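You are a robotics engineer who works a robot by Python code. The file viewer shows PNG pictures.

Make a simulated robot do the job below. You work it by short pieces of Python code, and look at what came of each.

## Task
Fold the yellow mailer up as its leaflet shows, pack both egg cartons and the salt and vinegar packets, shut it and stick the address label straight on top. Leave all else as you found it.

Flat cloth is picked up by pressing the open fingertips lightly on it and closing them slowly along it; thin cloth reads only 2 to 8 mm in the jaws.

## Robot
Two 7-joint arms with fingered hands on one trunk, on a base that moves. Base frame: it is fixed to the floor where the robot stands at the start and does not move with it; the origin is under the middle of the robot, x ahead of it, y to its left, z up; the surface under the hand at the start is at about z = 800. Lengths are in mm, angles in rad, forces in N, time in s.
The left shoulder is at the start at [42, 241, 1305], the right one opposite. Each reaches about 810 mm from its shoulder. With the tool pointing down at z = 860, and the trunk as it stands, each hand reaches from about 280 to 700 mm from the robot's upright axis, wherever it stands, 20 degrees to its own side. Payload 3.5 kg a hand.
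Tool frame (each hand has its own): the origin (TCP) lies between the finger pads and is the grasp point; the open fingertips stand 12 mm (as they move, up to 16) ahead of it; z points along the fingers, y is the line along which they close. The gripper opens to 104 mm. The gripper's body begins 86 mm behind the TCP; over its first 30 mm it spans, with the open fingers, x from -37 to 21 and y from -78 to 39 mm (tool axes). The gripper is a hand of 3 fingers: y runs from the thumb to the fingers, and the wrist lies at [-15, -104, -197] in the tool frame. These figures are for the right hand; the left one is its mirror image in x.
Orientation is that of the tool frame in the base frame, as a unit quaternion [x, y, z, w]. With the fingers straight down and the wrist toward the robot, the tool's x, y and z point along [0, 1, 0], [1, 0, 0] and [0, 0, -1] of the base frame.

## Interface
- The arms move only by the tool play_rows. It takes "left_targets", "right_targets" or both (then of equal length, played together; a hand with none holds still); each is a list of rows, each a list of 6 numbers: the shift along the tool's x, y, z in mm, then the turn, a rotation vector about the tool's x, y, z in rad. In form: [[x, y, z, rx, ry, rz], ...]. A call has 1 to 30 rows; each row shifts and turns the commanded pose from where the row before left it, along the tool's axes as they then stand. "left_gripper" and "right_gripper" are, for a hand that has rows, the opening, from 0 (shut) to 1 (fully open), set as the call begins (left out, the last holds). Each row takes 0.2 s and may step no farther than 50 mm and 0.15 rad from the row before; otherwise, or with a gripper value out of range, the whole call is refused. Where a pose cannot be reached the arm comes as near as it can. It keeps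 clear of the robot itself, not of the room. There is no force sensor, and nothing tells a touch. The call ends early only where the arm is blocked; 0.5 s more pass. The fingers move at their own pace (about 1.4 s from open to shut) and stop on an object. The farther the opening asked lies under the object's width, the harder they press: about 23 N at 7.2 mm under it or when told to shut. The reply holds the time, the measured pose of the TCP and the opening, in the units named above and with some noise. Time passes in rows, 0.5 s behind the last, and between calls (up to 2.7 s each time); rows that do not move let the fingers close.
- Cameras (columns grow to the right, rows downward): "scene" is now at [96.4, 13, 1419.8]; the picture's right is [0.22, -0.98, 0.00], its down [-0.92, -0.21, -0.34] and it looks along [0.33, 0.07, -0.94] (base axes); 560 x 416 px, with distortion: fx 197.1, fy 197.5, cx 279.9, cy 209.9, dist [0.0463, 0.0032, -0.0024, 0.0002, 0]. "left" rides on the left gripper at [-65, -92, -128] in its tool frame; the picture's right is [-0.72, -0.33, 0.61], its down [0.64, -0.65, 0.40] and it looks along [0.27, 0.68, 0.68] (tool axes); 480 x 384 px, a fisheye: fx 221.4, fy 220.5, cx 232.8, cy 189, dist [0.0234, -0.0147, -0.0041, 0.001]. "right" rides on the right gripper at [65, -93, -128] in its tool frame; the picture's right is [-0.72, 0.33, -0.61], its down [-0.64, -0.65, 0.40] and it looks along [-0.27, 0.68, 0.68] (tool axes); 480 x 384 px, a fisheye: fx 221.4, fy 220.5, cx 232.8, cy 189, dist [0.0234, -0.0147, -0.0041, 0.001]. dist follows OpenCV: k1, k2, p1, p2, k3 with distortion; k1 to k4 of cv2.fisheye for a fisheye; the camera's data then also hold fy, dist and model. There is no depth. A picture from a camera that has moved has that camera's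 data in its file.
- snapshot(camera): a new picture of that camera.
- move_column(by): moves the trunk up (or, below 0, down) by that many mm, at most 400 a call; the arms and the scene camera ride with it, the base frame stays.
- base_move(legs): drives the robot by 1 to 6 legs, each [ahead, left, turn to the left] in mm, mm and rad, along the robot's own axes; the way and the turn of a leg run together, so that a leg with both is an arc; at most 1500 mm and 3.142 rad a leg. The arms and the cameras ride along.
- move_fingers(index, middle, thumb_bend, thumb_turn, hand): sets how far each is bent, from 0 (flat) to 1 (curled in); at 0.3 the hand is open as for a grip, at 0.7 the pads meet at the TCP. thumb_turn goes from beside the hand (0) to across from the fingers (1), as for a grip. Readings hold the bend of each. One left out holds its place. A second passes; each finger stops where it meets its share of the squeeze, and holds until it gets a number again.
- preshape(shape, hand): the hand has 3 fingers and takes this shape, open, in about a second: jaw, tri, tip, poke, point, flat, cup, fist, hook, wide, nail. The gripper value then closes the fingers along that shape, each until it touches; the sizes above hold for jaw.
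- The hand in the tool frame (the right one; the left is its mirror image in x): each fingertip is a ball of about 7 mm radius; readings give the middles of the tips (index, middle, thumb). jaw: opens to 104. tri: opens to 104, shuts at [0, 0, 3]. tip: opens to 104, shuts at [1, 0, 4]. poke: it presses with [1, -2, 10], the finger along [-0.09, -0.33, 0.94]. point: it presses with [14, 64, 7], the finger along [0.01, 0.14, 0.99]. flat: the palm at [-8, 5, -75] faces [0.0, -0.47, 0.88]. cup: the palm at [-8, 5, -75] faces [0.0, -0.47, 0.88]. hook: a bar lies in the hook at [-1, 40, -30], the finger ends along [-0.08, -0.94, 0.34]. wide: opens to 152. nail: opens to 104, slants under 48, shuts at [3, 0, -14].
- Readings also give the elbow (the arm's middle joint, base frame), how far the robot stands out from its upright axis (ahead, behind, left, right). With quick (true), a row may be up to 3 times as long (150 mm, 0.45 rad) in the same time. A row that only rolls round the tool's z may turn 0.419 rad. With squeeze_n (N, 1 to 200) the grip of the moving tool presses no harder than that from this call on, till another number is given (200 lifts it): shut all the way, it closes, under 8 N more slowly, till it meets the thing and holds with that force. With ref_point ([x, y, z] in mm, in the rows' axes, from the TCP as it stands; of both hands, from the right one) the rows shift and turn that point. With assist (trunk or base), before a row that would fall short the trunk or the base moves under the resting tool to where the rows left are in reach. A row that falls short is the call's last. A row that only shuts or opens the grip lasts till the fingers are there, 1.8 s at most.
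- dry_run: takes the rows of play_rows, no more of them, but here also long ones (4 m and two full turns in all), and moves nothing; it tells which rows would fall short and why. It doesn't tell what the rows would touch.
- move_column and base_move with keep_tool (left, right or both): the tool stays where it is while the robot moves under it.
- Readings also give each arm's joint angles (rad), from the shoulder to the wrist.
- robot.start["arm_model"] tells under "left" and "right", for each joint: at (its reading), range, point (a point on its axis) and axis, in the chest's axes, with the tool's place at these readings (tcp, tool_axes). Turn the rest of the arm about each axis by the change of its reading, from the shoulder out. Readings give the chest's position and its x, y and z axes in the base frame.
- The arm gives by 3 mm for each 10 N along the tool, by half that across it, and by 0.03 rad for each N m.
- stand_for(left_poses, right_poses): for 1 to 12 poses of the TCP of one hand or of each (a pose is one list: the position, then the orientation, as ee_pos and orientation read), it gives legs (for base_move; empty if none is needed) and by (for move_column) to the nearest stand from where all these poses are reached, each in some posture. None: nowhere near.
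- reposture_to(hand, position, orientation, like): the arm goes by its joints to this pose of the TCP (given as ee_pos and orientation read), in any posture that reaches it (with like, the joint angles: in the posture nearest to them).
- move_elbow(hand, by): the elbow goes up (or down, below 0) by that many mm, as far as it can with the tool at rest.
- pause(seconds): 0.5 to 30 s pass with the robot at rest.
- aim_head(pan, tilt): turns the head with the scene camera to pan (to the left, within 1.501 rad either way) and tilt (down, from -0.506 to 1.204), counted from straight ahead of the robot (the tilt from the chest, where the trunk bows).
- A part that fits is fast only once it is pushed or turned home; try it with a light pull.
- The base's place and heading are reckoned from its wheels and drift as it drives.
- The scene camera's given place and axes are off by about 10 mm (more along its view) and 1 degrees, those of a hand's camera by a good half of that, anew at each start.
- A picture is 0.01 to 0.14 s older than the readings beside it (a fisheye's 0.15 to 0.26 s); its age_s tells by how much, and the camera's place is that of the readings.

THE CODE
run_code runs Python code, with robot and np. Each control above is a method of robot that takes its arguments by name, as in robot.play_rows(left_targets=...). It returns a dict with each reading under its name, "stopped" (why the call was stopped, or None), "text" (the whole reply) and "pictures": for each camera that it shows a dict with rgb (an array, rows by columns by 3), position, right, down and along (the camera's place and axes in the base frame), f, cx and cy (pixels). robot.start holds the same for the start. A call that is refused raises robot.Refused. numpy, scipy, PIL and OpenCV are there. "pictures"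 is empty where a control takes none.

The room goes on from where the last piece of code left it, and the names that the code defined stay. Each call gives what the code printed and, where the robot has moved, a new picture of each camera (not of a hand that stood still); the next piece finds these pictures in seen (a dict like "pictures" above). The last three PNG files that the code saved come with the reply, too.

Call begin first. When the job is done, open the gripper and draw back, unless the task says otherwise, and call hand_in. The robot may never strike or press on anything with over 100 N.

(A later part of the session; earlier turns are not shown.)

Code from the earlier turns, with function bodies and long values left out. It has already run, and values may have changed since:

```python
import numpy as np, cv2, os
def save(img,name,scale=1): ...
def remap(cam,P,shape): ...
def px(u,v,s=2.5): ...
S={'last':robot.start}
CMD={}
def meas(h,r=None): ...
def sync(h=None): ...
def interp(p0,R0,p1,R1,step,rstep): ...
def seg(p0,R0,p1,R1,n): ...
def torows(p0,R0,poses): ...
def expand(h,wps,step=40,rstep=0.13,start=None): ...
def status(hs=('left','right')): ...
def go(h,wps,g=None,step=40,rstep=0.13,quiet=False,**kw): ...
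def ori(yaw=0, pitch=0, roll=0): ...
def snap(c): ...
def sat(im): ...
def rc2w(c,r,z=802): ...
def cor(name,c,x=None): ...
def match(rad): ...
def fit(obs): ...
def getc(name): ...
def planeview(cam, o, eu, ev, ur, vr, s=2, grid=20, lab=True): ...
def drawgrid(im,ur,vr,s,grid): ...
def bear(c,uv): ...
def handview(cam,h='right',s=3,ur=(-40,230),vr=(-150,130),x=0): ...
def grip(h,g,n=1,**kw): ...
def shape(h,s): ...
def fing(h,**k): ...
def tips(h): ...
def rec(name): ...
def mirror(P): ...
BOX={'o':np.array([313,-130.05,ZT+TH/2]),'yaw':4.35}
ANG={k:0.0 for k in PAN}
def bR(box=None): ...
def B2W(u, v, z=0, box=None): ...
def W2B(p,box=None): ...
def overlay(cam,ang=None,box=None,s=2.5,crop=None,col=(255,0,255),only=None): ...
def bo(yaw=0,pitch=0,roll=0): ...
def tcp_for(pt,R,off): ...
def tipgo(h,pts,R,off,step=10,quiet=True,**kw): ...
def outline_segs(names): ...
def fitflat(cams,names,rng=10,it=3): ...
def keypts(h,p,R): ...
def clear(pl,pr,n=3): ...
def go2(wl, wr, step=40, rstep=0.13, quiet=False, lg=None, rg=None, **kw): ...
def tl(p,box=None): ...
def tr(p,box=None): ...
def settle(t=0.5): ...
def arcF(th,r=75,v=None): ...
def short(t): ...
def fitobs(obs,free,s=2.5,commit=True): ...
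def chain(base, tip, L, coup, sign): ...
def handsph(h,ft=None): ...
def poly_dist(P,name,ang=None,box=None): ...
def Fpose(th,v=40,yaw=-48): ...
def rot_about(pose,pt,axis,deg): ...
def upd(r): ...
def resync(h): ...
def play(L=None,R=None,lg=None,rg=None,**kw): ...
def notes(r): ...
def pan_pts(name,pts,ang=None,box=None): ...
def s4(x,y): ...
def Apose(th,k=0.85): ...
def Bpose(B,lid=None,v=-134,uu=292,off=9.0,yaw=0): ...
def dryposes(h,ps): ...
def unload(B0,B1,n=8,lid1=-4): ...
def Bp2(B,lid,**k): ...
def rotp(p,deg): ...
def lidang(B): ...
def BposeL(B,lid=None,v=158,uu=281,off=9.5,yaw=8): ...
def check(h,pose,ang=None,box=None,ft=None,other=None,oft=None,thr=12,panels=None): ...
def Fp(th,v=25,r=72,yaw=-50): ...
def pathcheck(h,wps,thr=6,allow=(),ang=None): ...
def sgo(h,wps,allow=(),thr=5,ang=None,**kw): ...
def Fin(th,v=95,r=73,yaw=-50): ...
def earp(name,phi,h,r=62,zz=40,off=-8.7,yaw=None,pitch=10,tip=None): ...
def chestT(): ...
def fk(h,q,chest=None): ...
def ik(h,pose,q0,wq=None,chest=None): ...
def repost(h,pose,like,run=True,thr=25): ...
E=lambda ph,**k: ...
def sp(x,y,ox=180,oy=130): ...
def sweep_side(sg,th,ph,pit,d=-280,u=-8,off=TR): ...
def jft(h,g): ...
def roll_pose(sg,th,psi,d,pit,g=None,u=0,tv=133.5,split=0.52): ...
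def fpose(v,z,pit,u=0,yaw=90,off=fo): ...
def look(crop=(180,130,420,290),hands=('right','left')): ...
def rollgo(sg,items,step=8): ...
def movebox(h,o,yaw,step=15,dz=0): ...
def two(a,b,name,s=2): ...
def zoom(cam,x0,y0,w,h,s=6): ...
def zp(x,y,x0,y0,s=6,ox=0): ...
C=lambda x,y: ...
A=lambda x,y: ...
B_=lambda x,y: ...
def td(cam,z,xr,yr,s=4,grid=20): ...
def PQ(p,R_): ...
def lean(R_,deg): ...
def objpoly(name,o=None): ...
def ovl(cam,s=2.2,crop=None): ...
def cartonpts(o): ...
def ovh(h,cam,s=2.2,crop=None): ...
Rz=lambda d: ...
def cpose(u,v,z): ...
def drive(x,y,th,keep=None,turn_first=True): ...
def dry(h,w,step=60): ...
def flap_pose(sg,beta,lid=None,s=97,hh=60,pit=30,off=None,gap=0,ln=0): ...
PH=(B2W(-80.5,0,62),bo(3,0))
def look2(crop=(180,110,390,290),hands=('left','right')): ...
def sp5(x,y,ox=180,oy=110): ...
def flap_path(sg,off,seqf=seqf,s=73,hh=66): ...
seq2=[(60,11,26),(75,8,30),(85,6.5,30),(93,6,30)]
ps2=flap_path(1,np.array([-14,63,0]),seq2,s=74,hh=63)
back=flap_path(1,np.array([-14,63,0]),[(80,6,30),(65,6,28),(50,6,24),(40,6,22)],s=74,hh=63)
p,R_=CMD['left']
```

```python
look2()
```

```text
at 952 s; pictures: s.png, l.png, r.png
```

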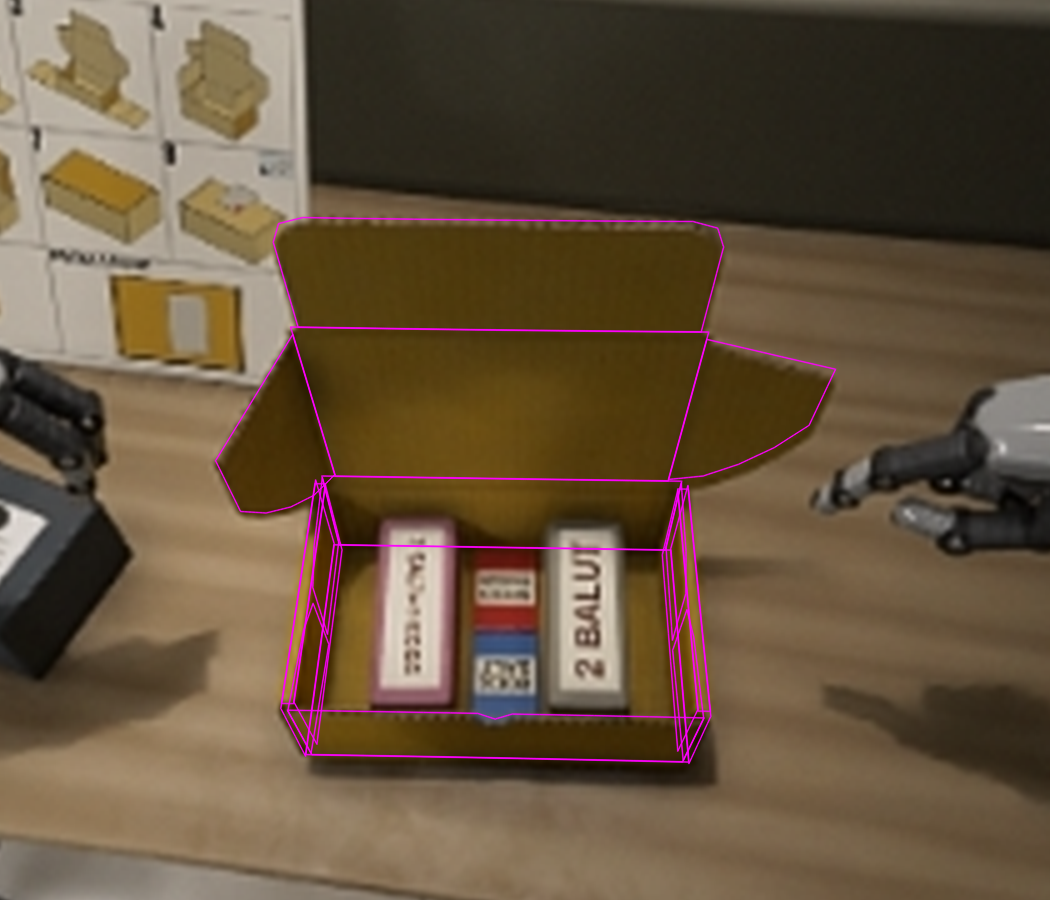

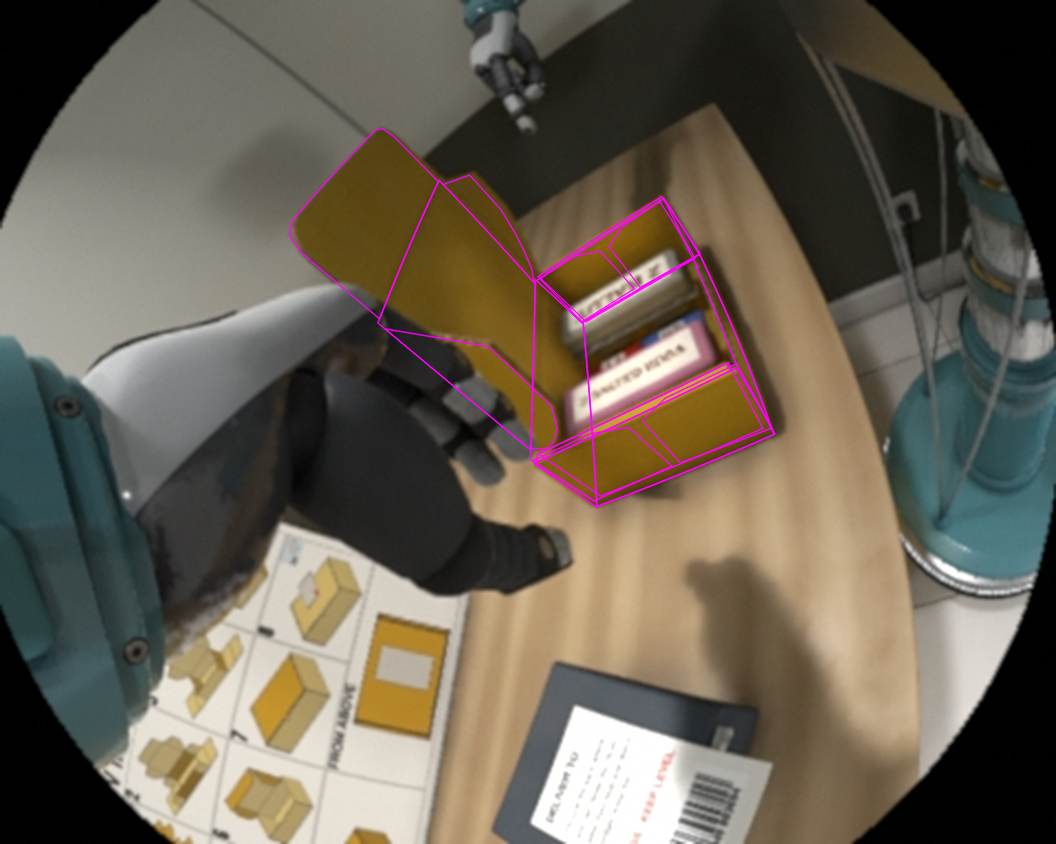

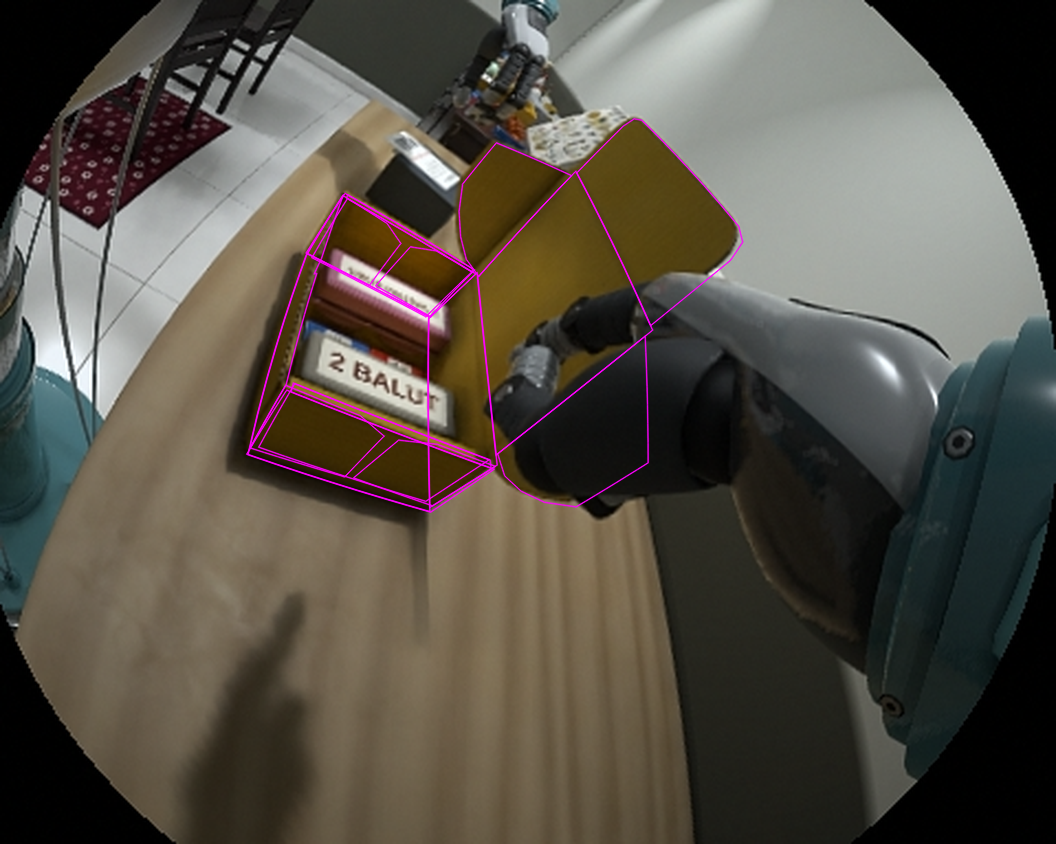

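```python
print(S['last']['robot x, y, heading'], S['last']['right_fingertips'], S['last']['left_fingertips'])
print(PH[0],W2B(PH[0]))
wl=[(B2W(-70,170,190),bo(-50,5)),(B2W(-75,60,150),bo(-25)),(B2W(-80.5,0,112),bo(-3)),(B2W(-80.5,0,62),bo(-3))]
print(pathcheck('left',wl,thr=10)); print(dry('left',wl))
offR=np.array(S['last']['right_fingertips'][0])
P0,a0,p0=flap_pose(-1,0,s=73,hh=66,off=offR,gap=9,pit=14)
wr=[(P0[0]+[-80,-10,75],P0[1]),(P0[0]+[0,-10,70],P0[1]),P0]
print(P0[0],p0, W2B(p0))
print(pathcheck('right',wr,thr=10)); print(dry('right',wr))
```

```text
[-104.7, -56.4, -0.004] [[14.3, 62.2, -0.1], [-8.6, -6.6, -56.8], [16.9, 31.1, -27.5]] [[-5.9, 22.3, 4.7], [11.0, 22.0, 3.7], [0.6, -22.9, 3.0]]
[238. -50. 862.] [-80.5  -0.   62. ]
{}
ok
[ 425.5 -289.7  944.1] [ 411.9 -229.2  959.2] [  95.6 -177.   159.2]
{'idx3-dR': 8.8, 'idx2-dR': 9.7}
ok
at 952 s; pictures: scene
```

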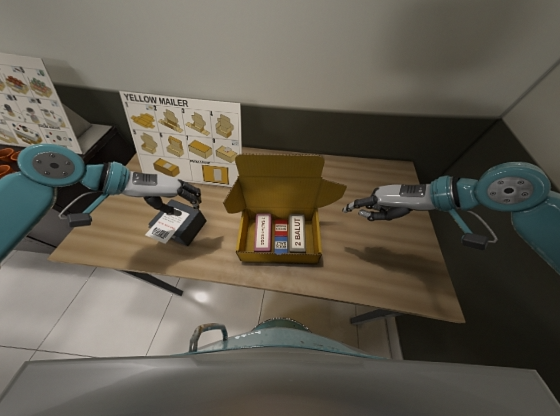

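```python
go('left',wl[:3])
look2(hands=('left',))
```

```text
left pos [234.6 -51.4 911.2] err [-3.4 -1.4 -0.8] rot err 0.010 w 31.2 j [0.202, 0.08, -0.949, 2.103, -0.347, -1.698, 0.801]
at 955 s; pictures: scene, left, s.png, l.png
```

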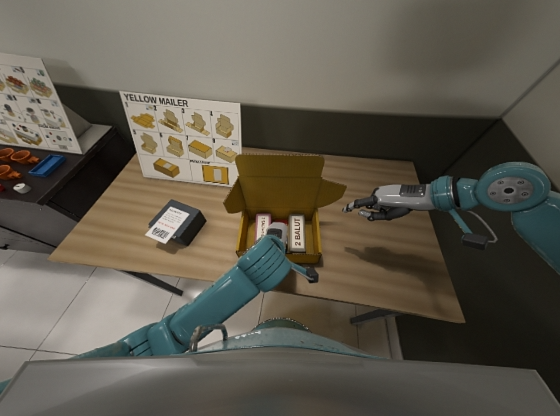

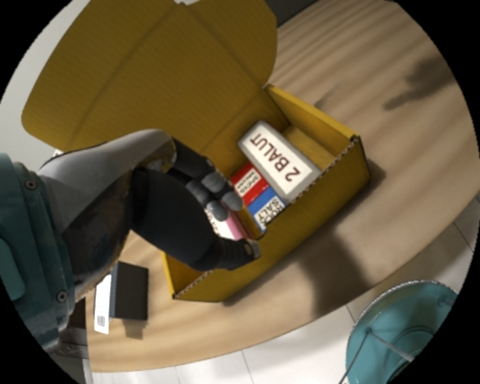

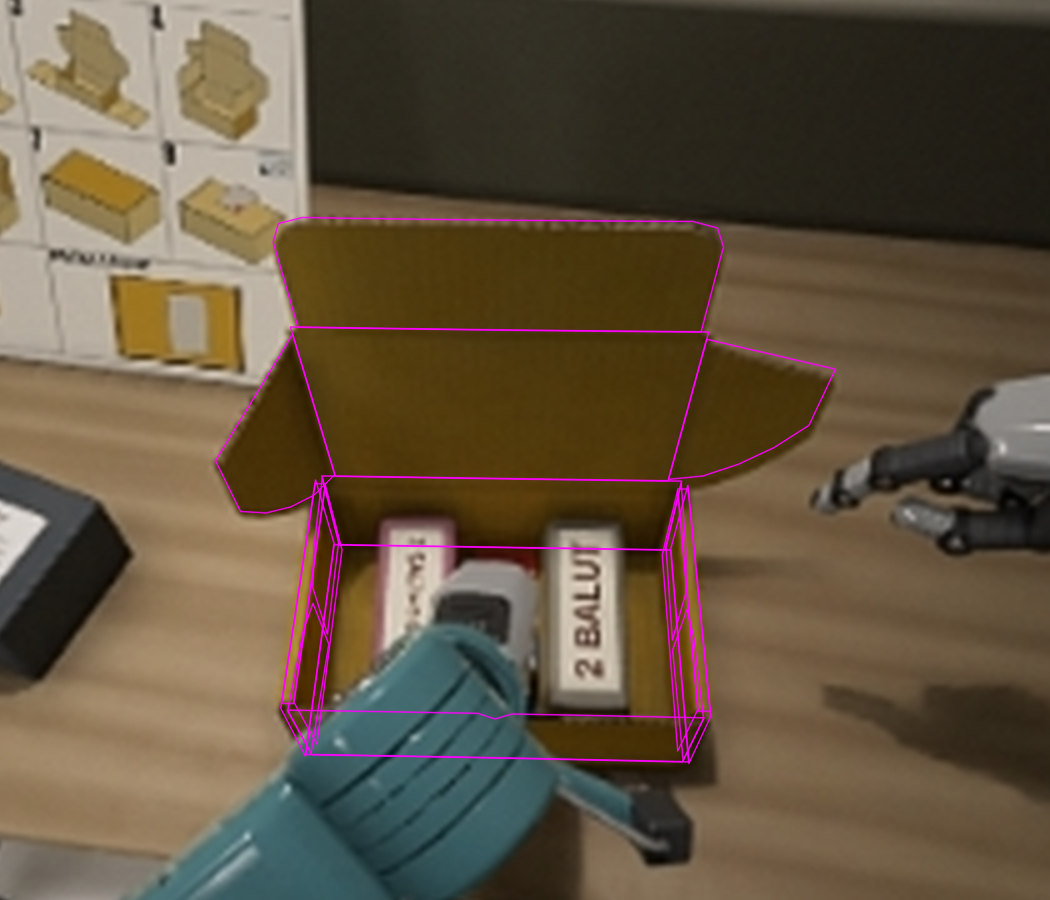

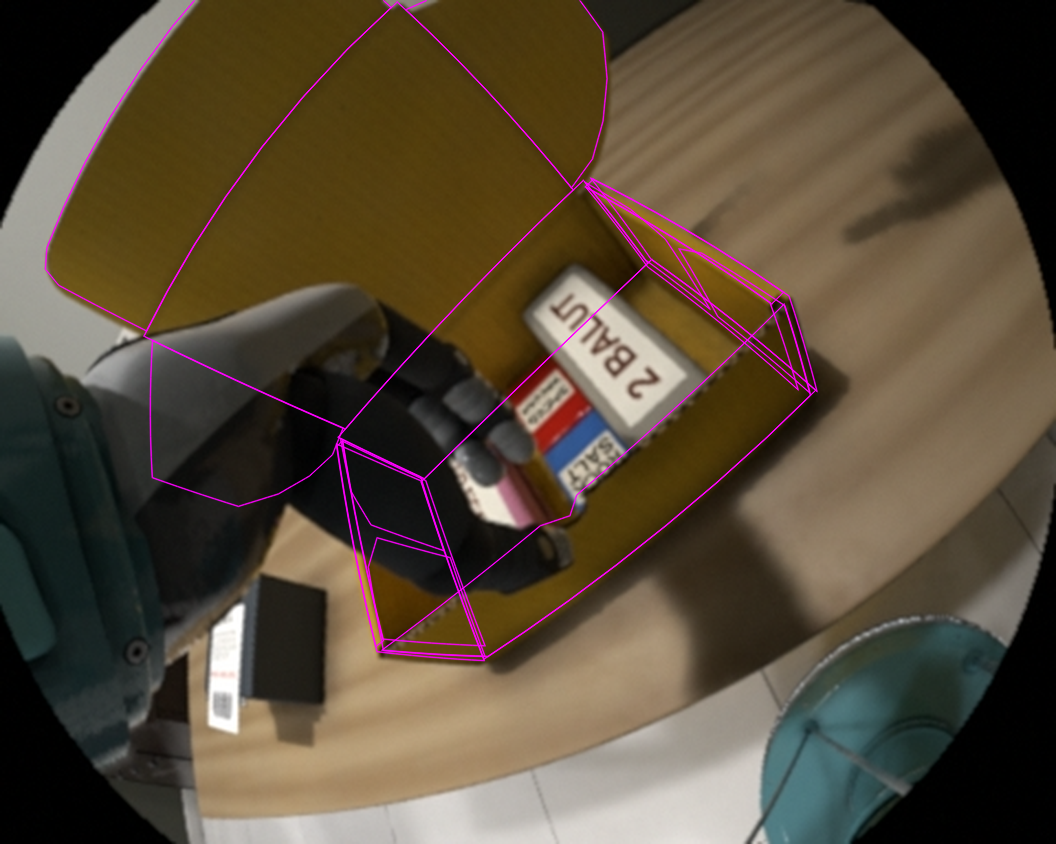

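```python
go('left',[(B2W(-80.5,0,62),bo(-3),15)])
settle() if 'settle' in globals() else None
status(['left']); print(W2B(meas('left')[0]))
```

```text
left pos [235.6 -51.2 862.9] err [-2.4 -1.2  0.9] rot err 0.009 w 31.2 j [0.154, 0.115, -0.956, 1.979, -0.363, -1.529, 0.862]
left pos [235.7 -51.  863.1] err [-2.3 -1.   1.1] rot err 0.009 w 31.2 j [0.154, 0.115, -0.956, 1.981, -0.363, -1.529, 0.862]
[-82.8  -1.   63.1]
at 957 s; pictures: scene, left
```

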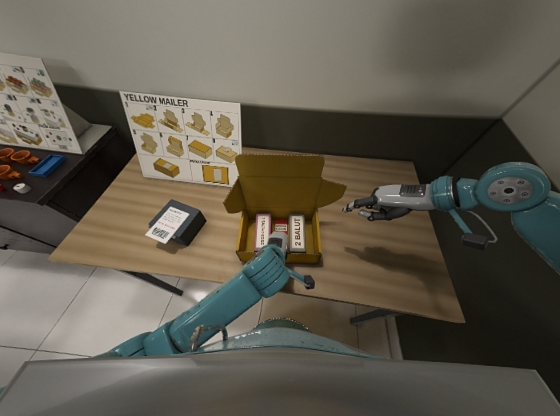

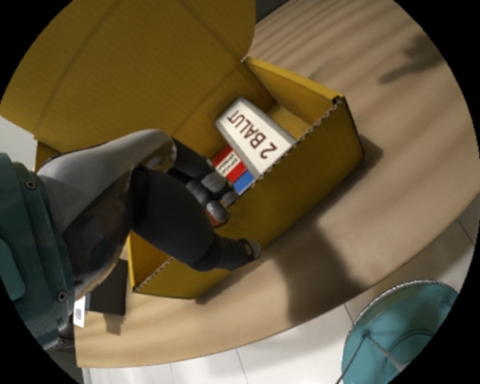

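```python
go('left',[(B2W(-78.7,0,62),bo(0))])
grip('left',0.0,n=5,squeeze_n=20); status(['left'])
go('left',[(B2W(-78.7,0,58),bo(0))])
go('right',wr[:2]); go('right',[wr[2]+(20,)])
look2()
```

```text
left pos [237.  -50.4 861.9] err [-2.8 -0.4 -0.1] rot err 0.007 w 31.2 j [0.145, 0.098, -0.946, 1.967, -0.393, -1.539, 0.897]
left pos [237.5 -50.6 861.7] err [-2.3 -0.6 -0.3] rot err 0.007 w 0.0 j [0.147, 0.098, -0.948, 1.965, -0.393, -1.536, 0.897]
left pos [238.2 -51.7 861.5] err [-1.6 -1.7  3.5] rot err 0.005 w 0.0 j [0.145, 0.096, -0.951, 1.96, -0.403, -1.532, 0.899]
right pos [ 424.4 -299.7 1013.6] err [-1.1 -0.  -0.5] rot err 0.010 w 96.2 j [0.956, 0.581, -0.487, 1.058, 1.642, -1.625, -1.367]
right pos [ 426.  -291.8  944.8] err [ 0.5 -2.1  0.7] rot err 0.009 w 96.2 j [0.908, 0.504, -0.508, 0.894, 1.595, -1.546, -1.534]
at 964 s; pictures: scene, right, left, s.png, l.png, r.png
```

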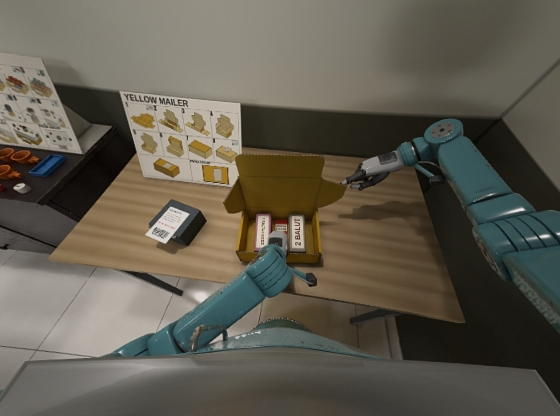

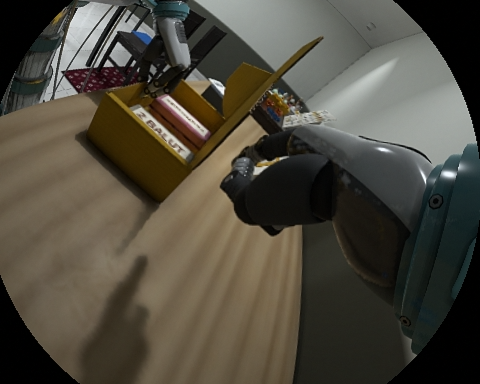

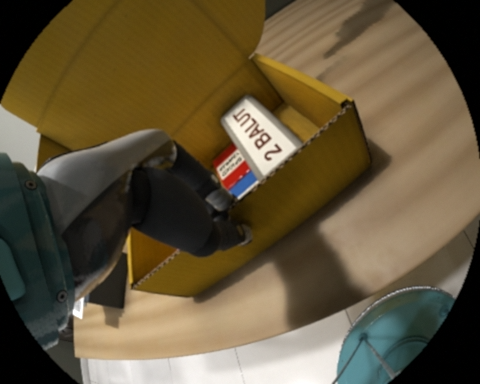

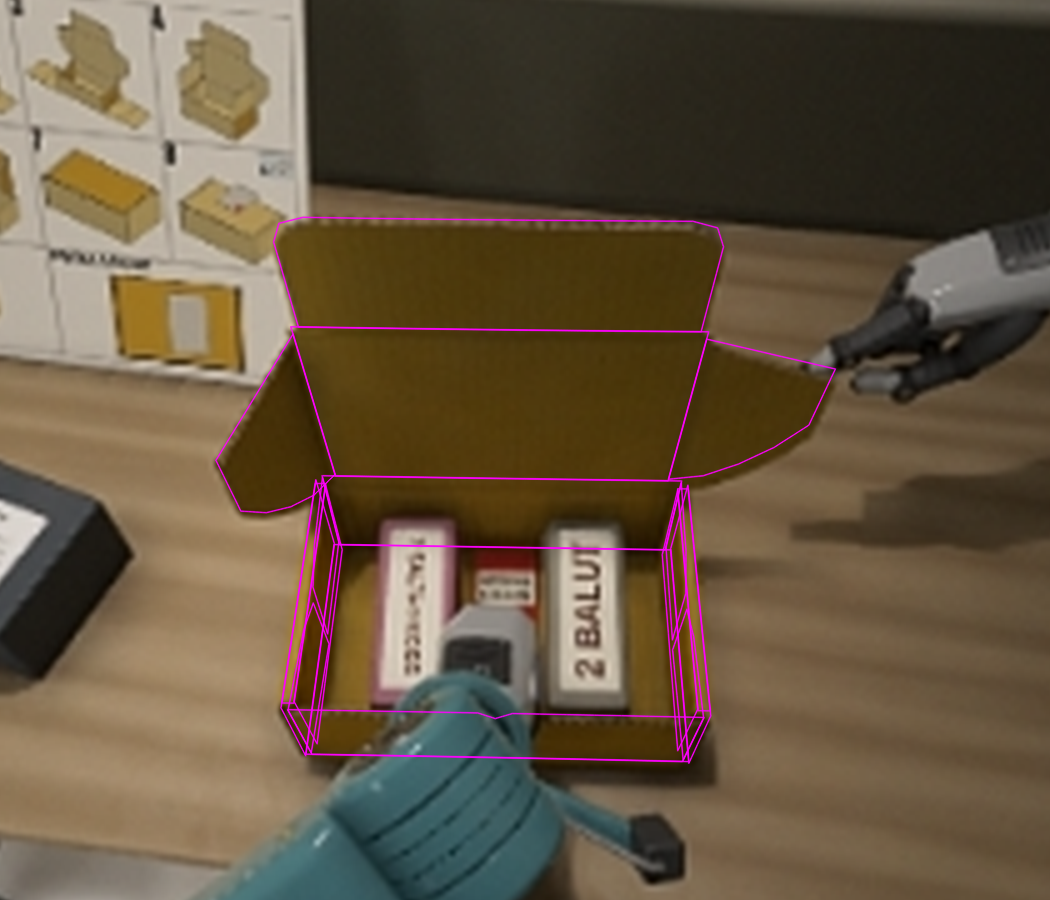

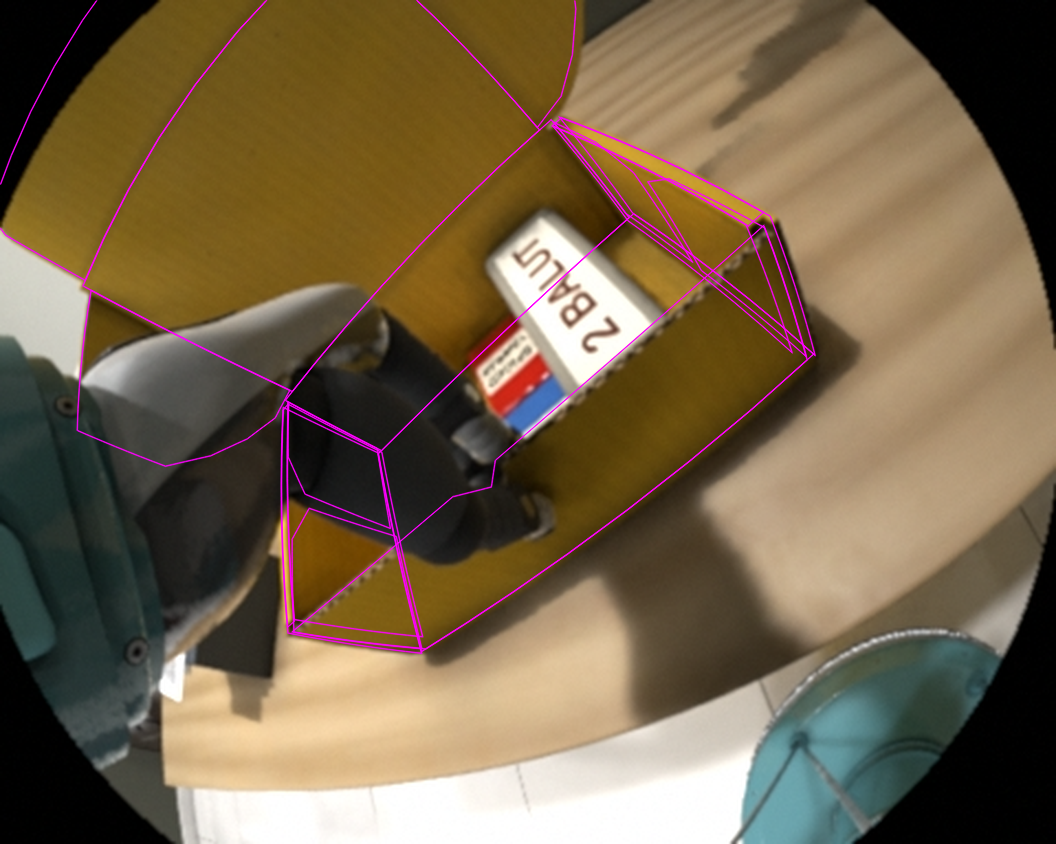

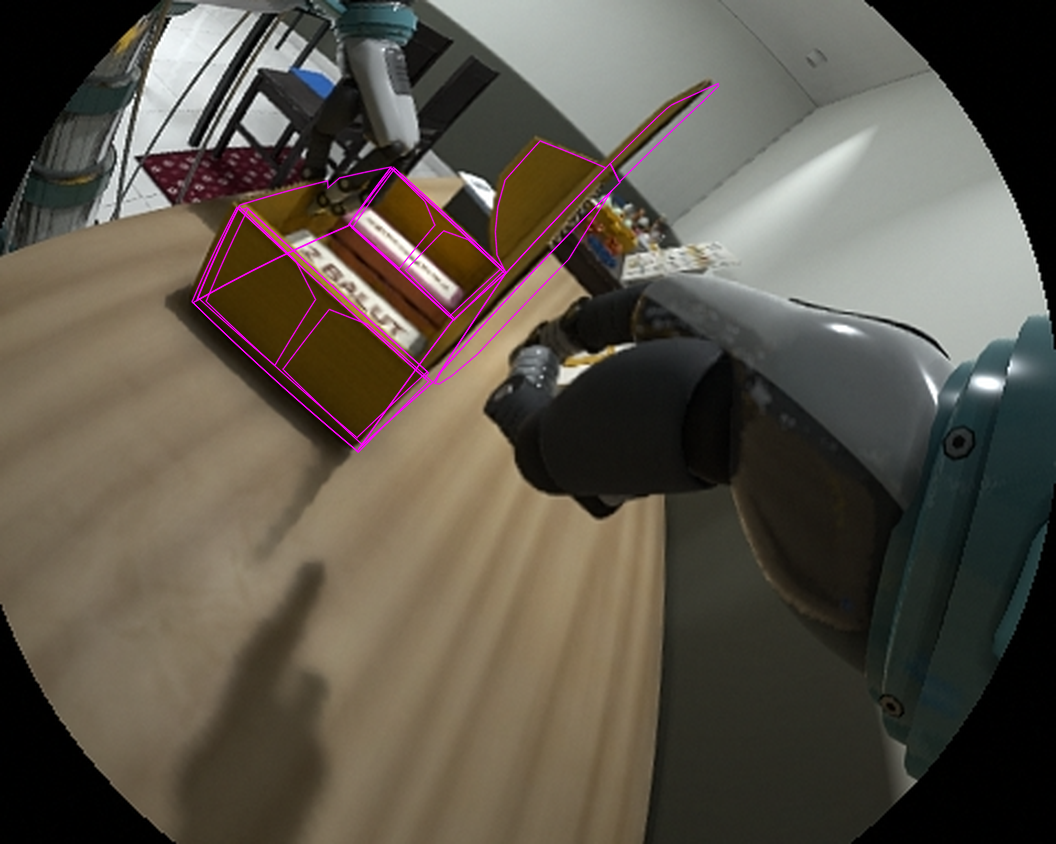

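```python
w1=flap_path(-1,offR,[(0,6,14),(15,9,16),(30,14,19),(45,13,22)],s=73,hh=66)
print(dry('right',w1))
go('right',[q+(10,) for q in w1])
ANG['dR']=45; ANG['lid']=13
print(S['last']['right_fingertips'])
look2()
```

```text
ok
right pos [ 360.8 -274.   926.9] err [ 1.4 -1.2  0.6] rot err 0.010 w 0.0 j [0.595, 0.599, -0.387, 1.243, 1.721, -1.475, -1.468]
[[14.5, 60.9, 1.3], [-8.6, -6.6, -56.8], [16.9, 31.1, -27.5]]
at 966 s; pictures: scene, right, s.png, l.png, r.png
```

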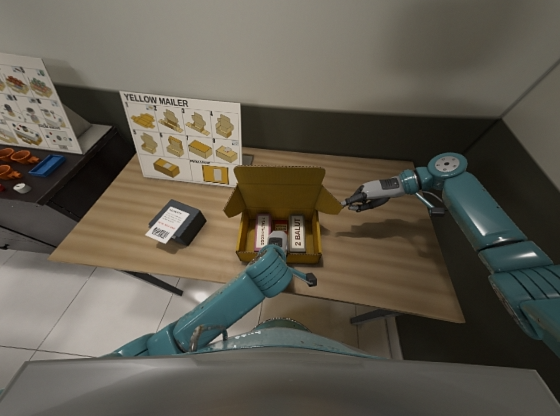

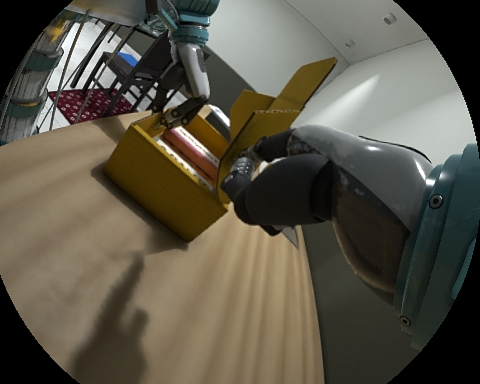

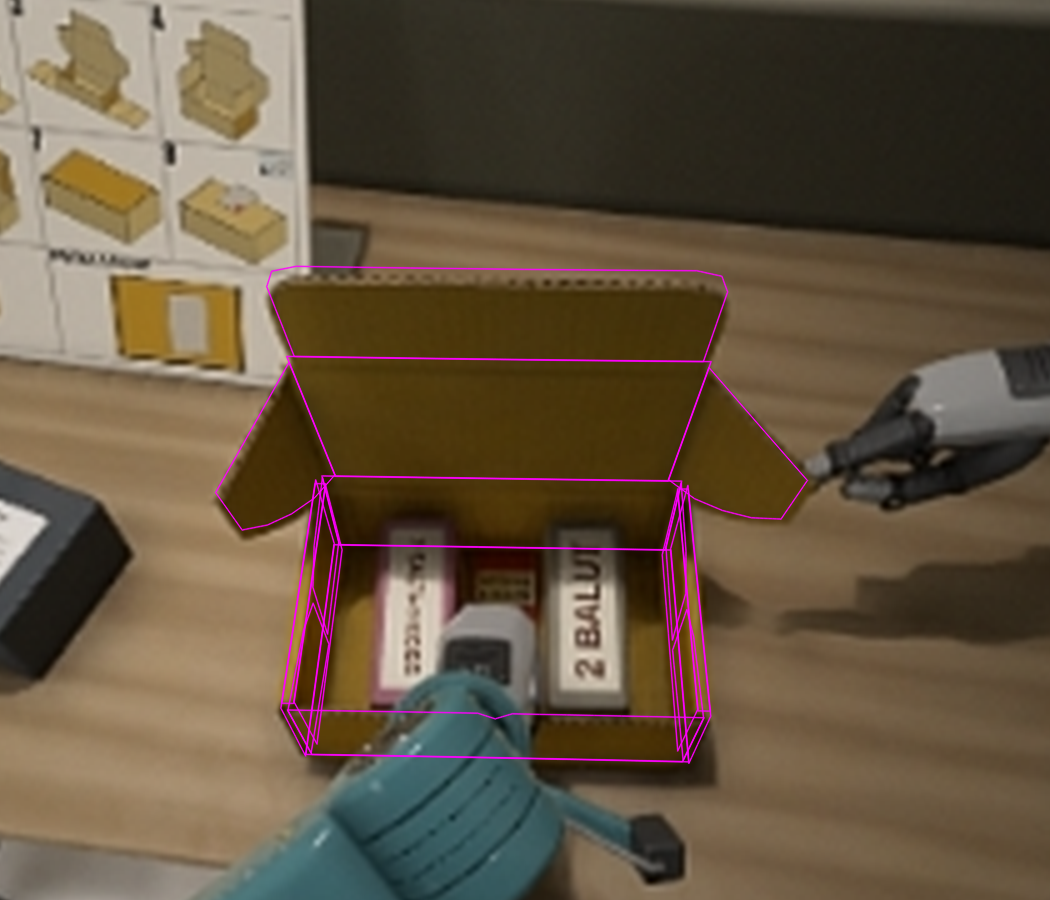

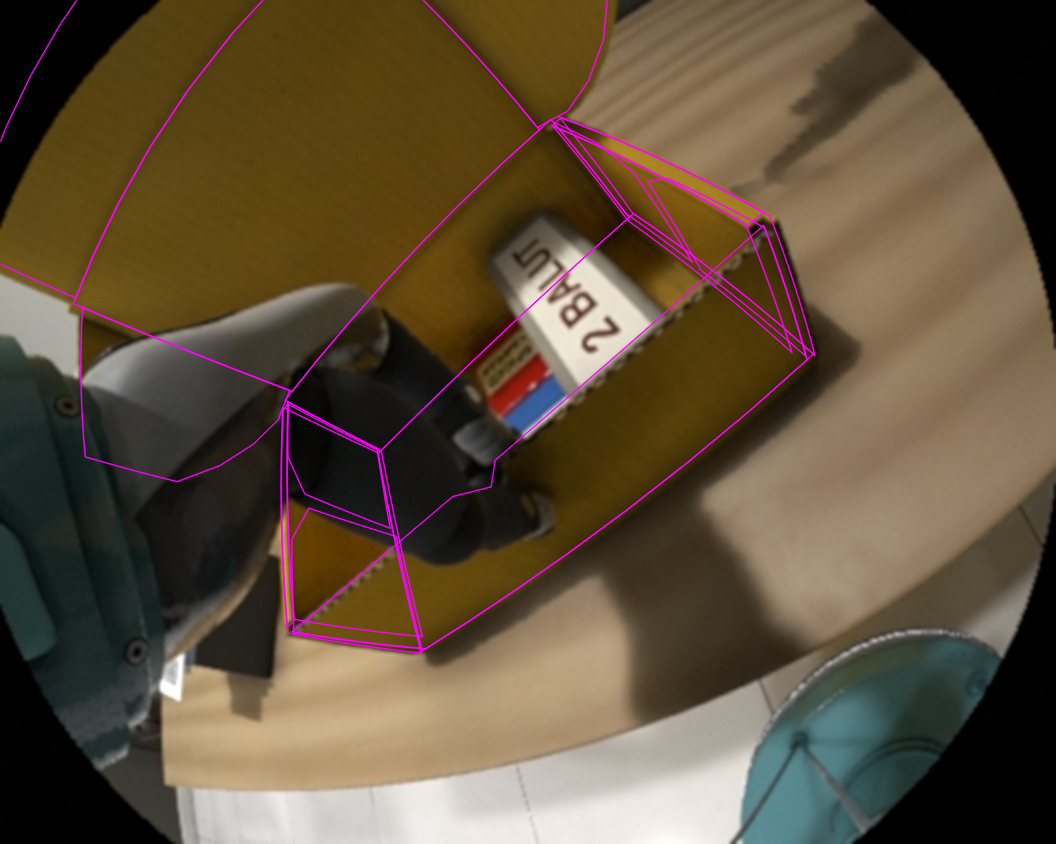

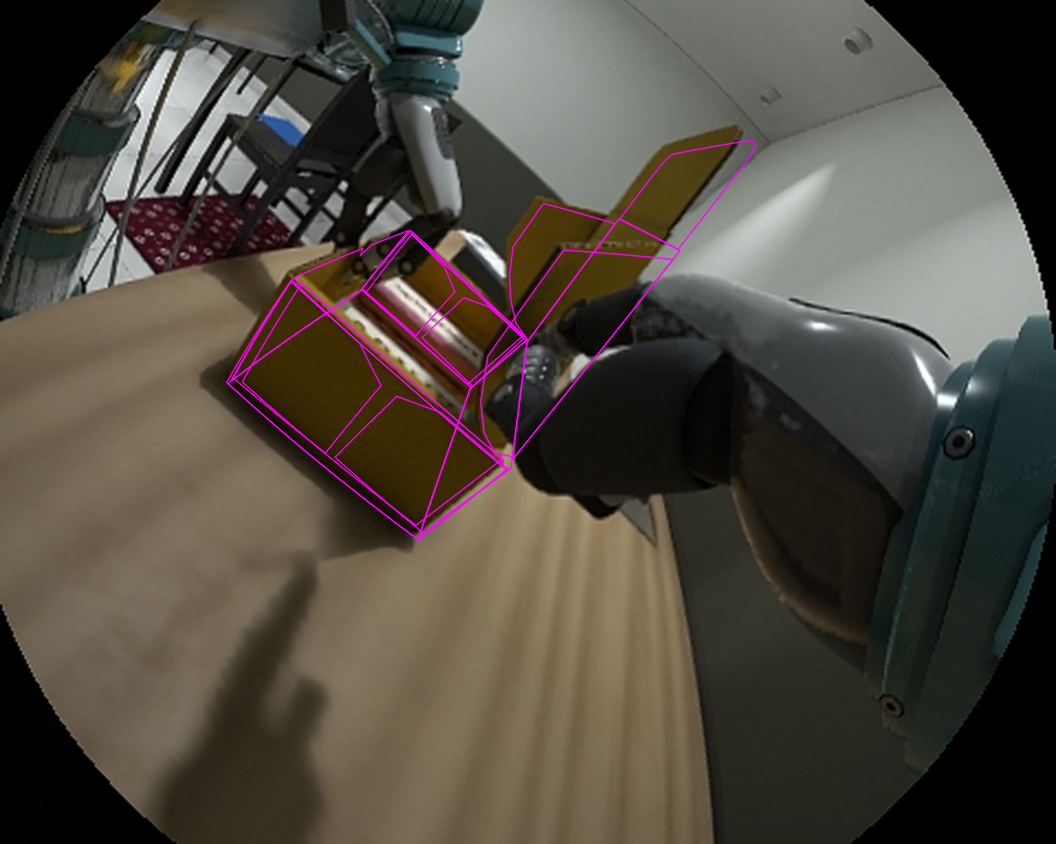

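```python
w2=flap_path(-1,offR,[(60,11,26),(75,8,30),(85,6.5,30),(93,6,30)],s=74,hh=63)
print(dry('right',w2)); print(pathcheck('right',w2,thr=8,allow=('dR',)))
go('right',[q+(10,) for q in w2[:3]])
ANG['dR']=85; ANG['lid']=6.5
print(S['last']['right_fingertips'])
look2()
```

```text
ok
{}
right pos [ 346.7 -229.5  922.7] err [ 0.5  0.5 -0.9] rot err 0.010 w 96.1 j [0.511, 0.532, -0.349, 1.281, 1.787, -1.433, -1.501]
[[15.0, 62.5, -0.1], [-8.6, -6.6, -56.8], [16.9, 31.1, -27.5]]
at 968 s; pictures: scene, right, s.png, l.png, r.png
```

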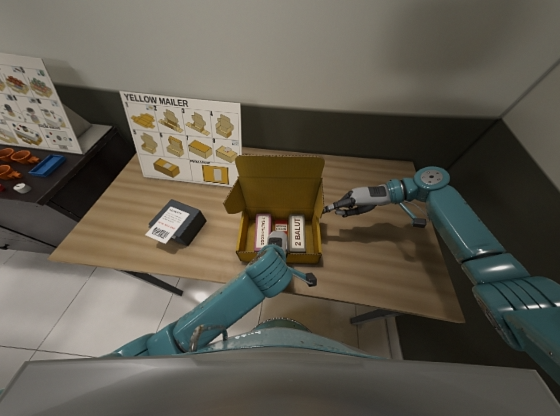

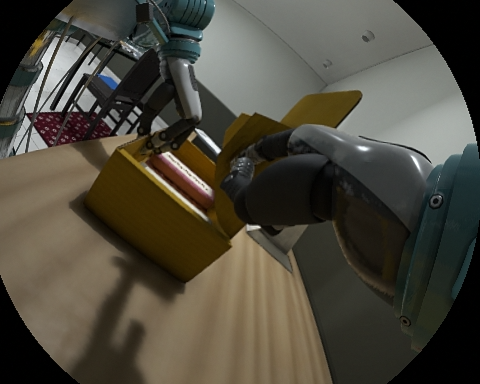

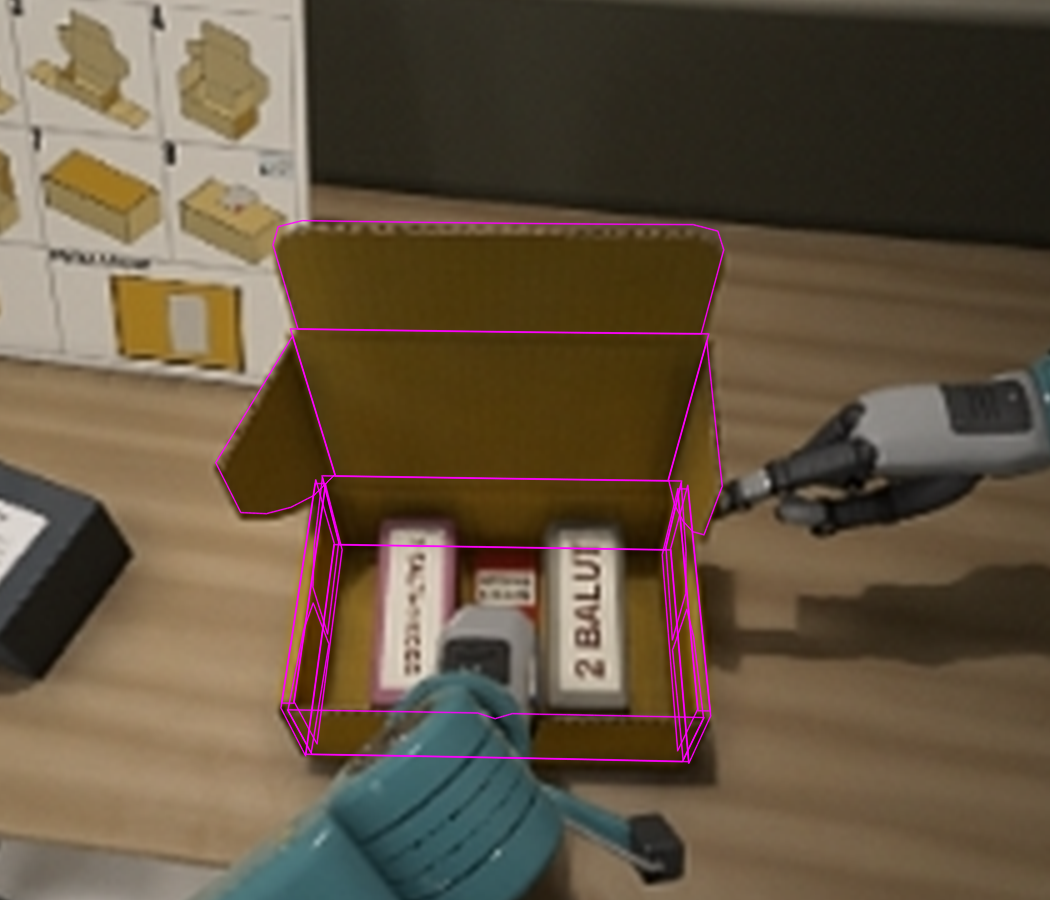

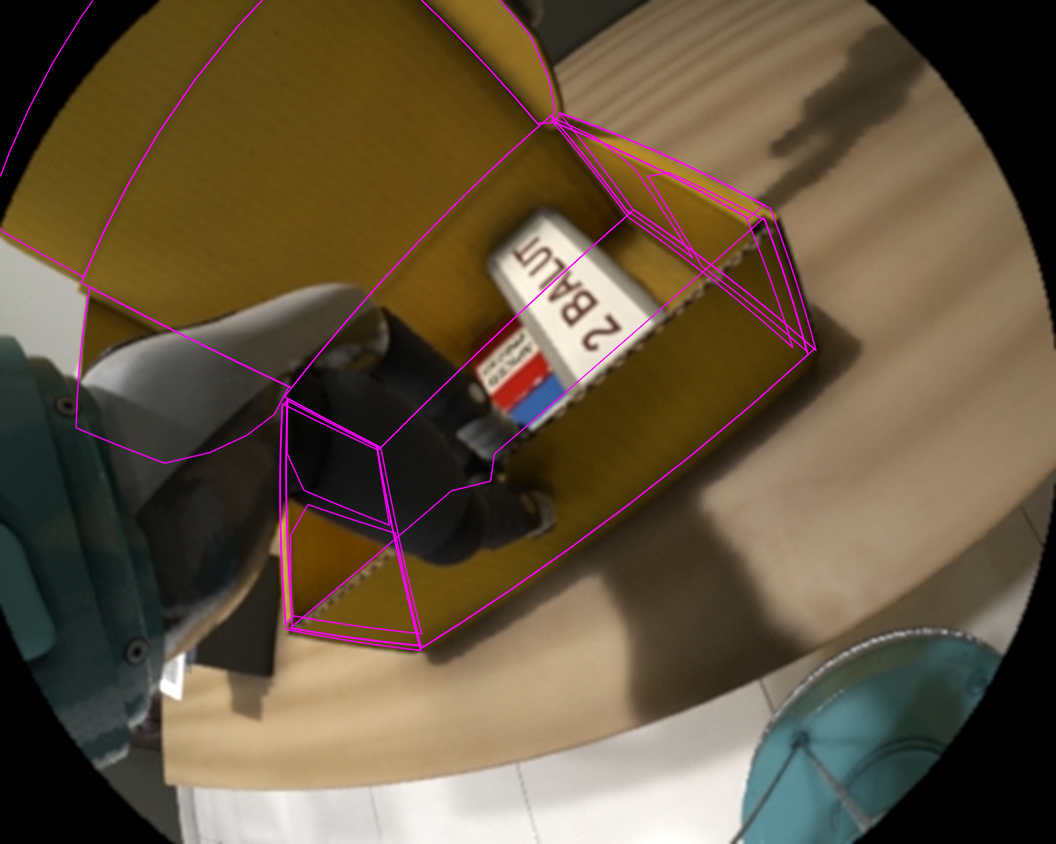

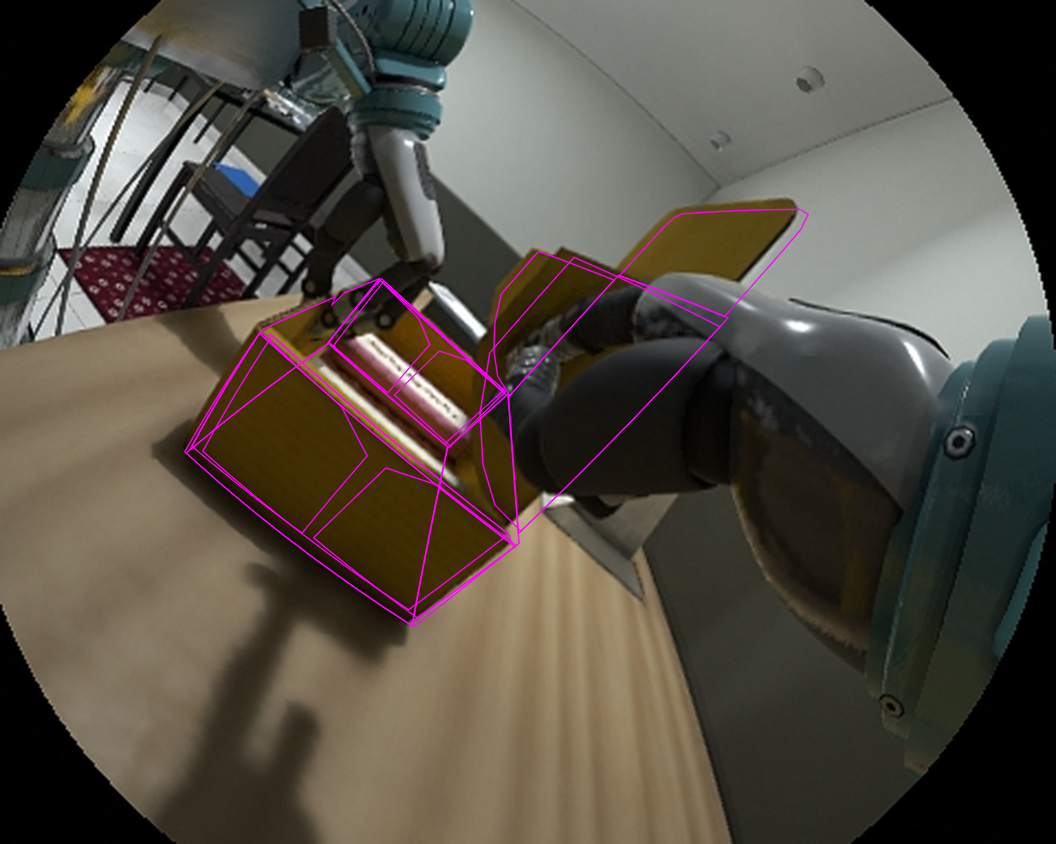

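```python
go('right',[q+(10,) for q in flap_path(-1,offR,[(92,6.5,30)],s=74,hh=63)])
ANG['dR']=92
snap('scene'); save(overlay(getc('scene'),ANG,s=5,crop=(180,110,390,290)),'s0.png',1)
go('right',[q+(10,) for q in flap_path(-1,offR,[(80,6.5,30),(65,6.5,28),(50,6.5,25),(40,6.5,22)],s=74,hh=63)])
ANG['dR']=60; ANG['lid']=7
look2(hands=('right',))
```

```text
right pos [ 345.7 -222.4  925. ] err [ 0.6 -0.   1.5] rot err 0.010 w 0.0 j [0.51, 0.524, -0.356, 1.295, 1.777, -1.421, -1.487]
right pos [ 373.1 -275.   933.9] err [-0.5 -1.   0.5] rot err 0.010 w 96.2 j [0.653, 0.59, -0.41, 1.18, 1.735, -1.491, -1.492]
at 971 s; pictures: scene, right, s0.png, s.png, r.png
```

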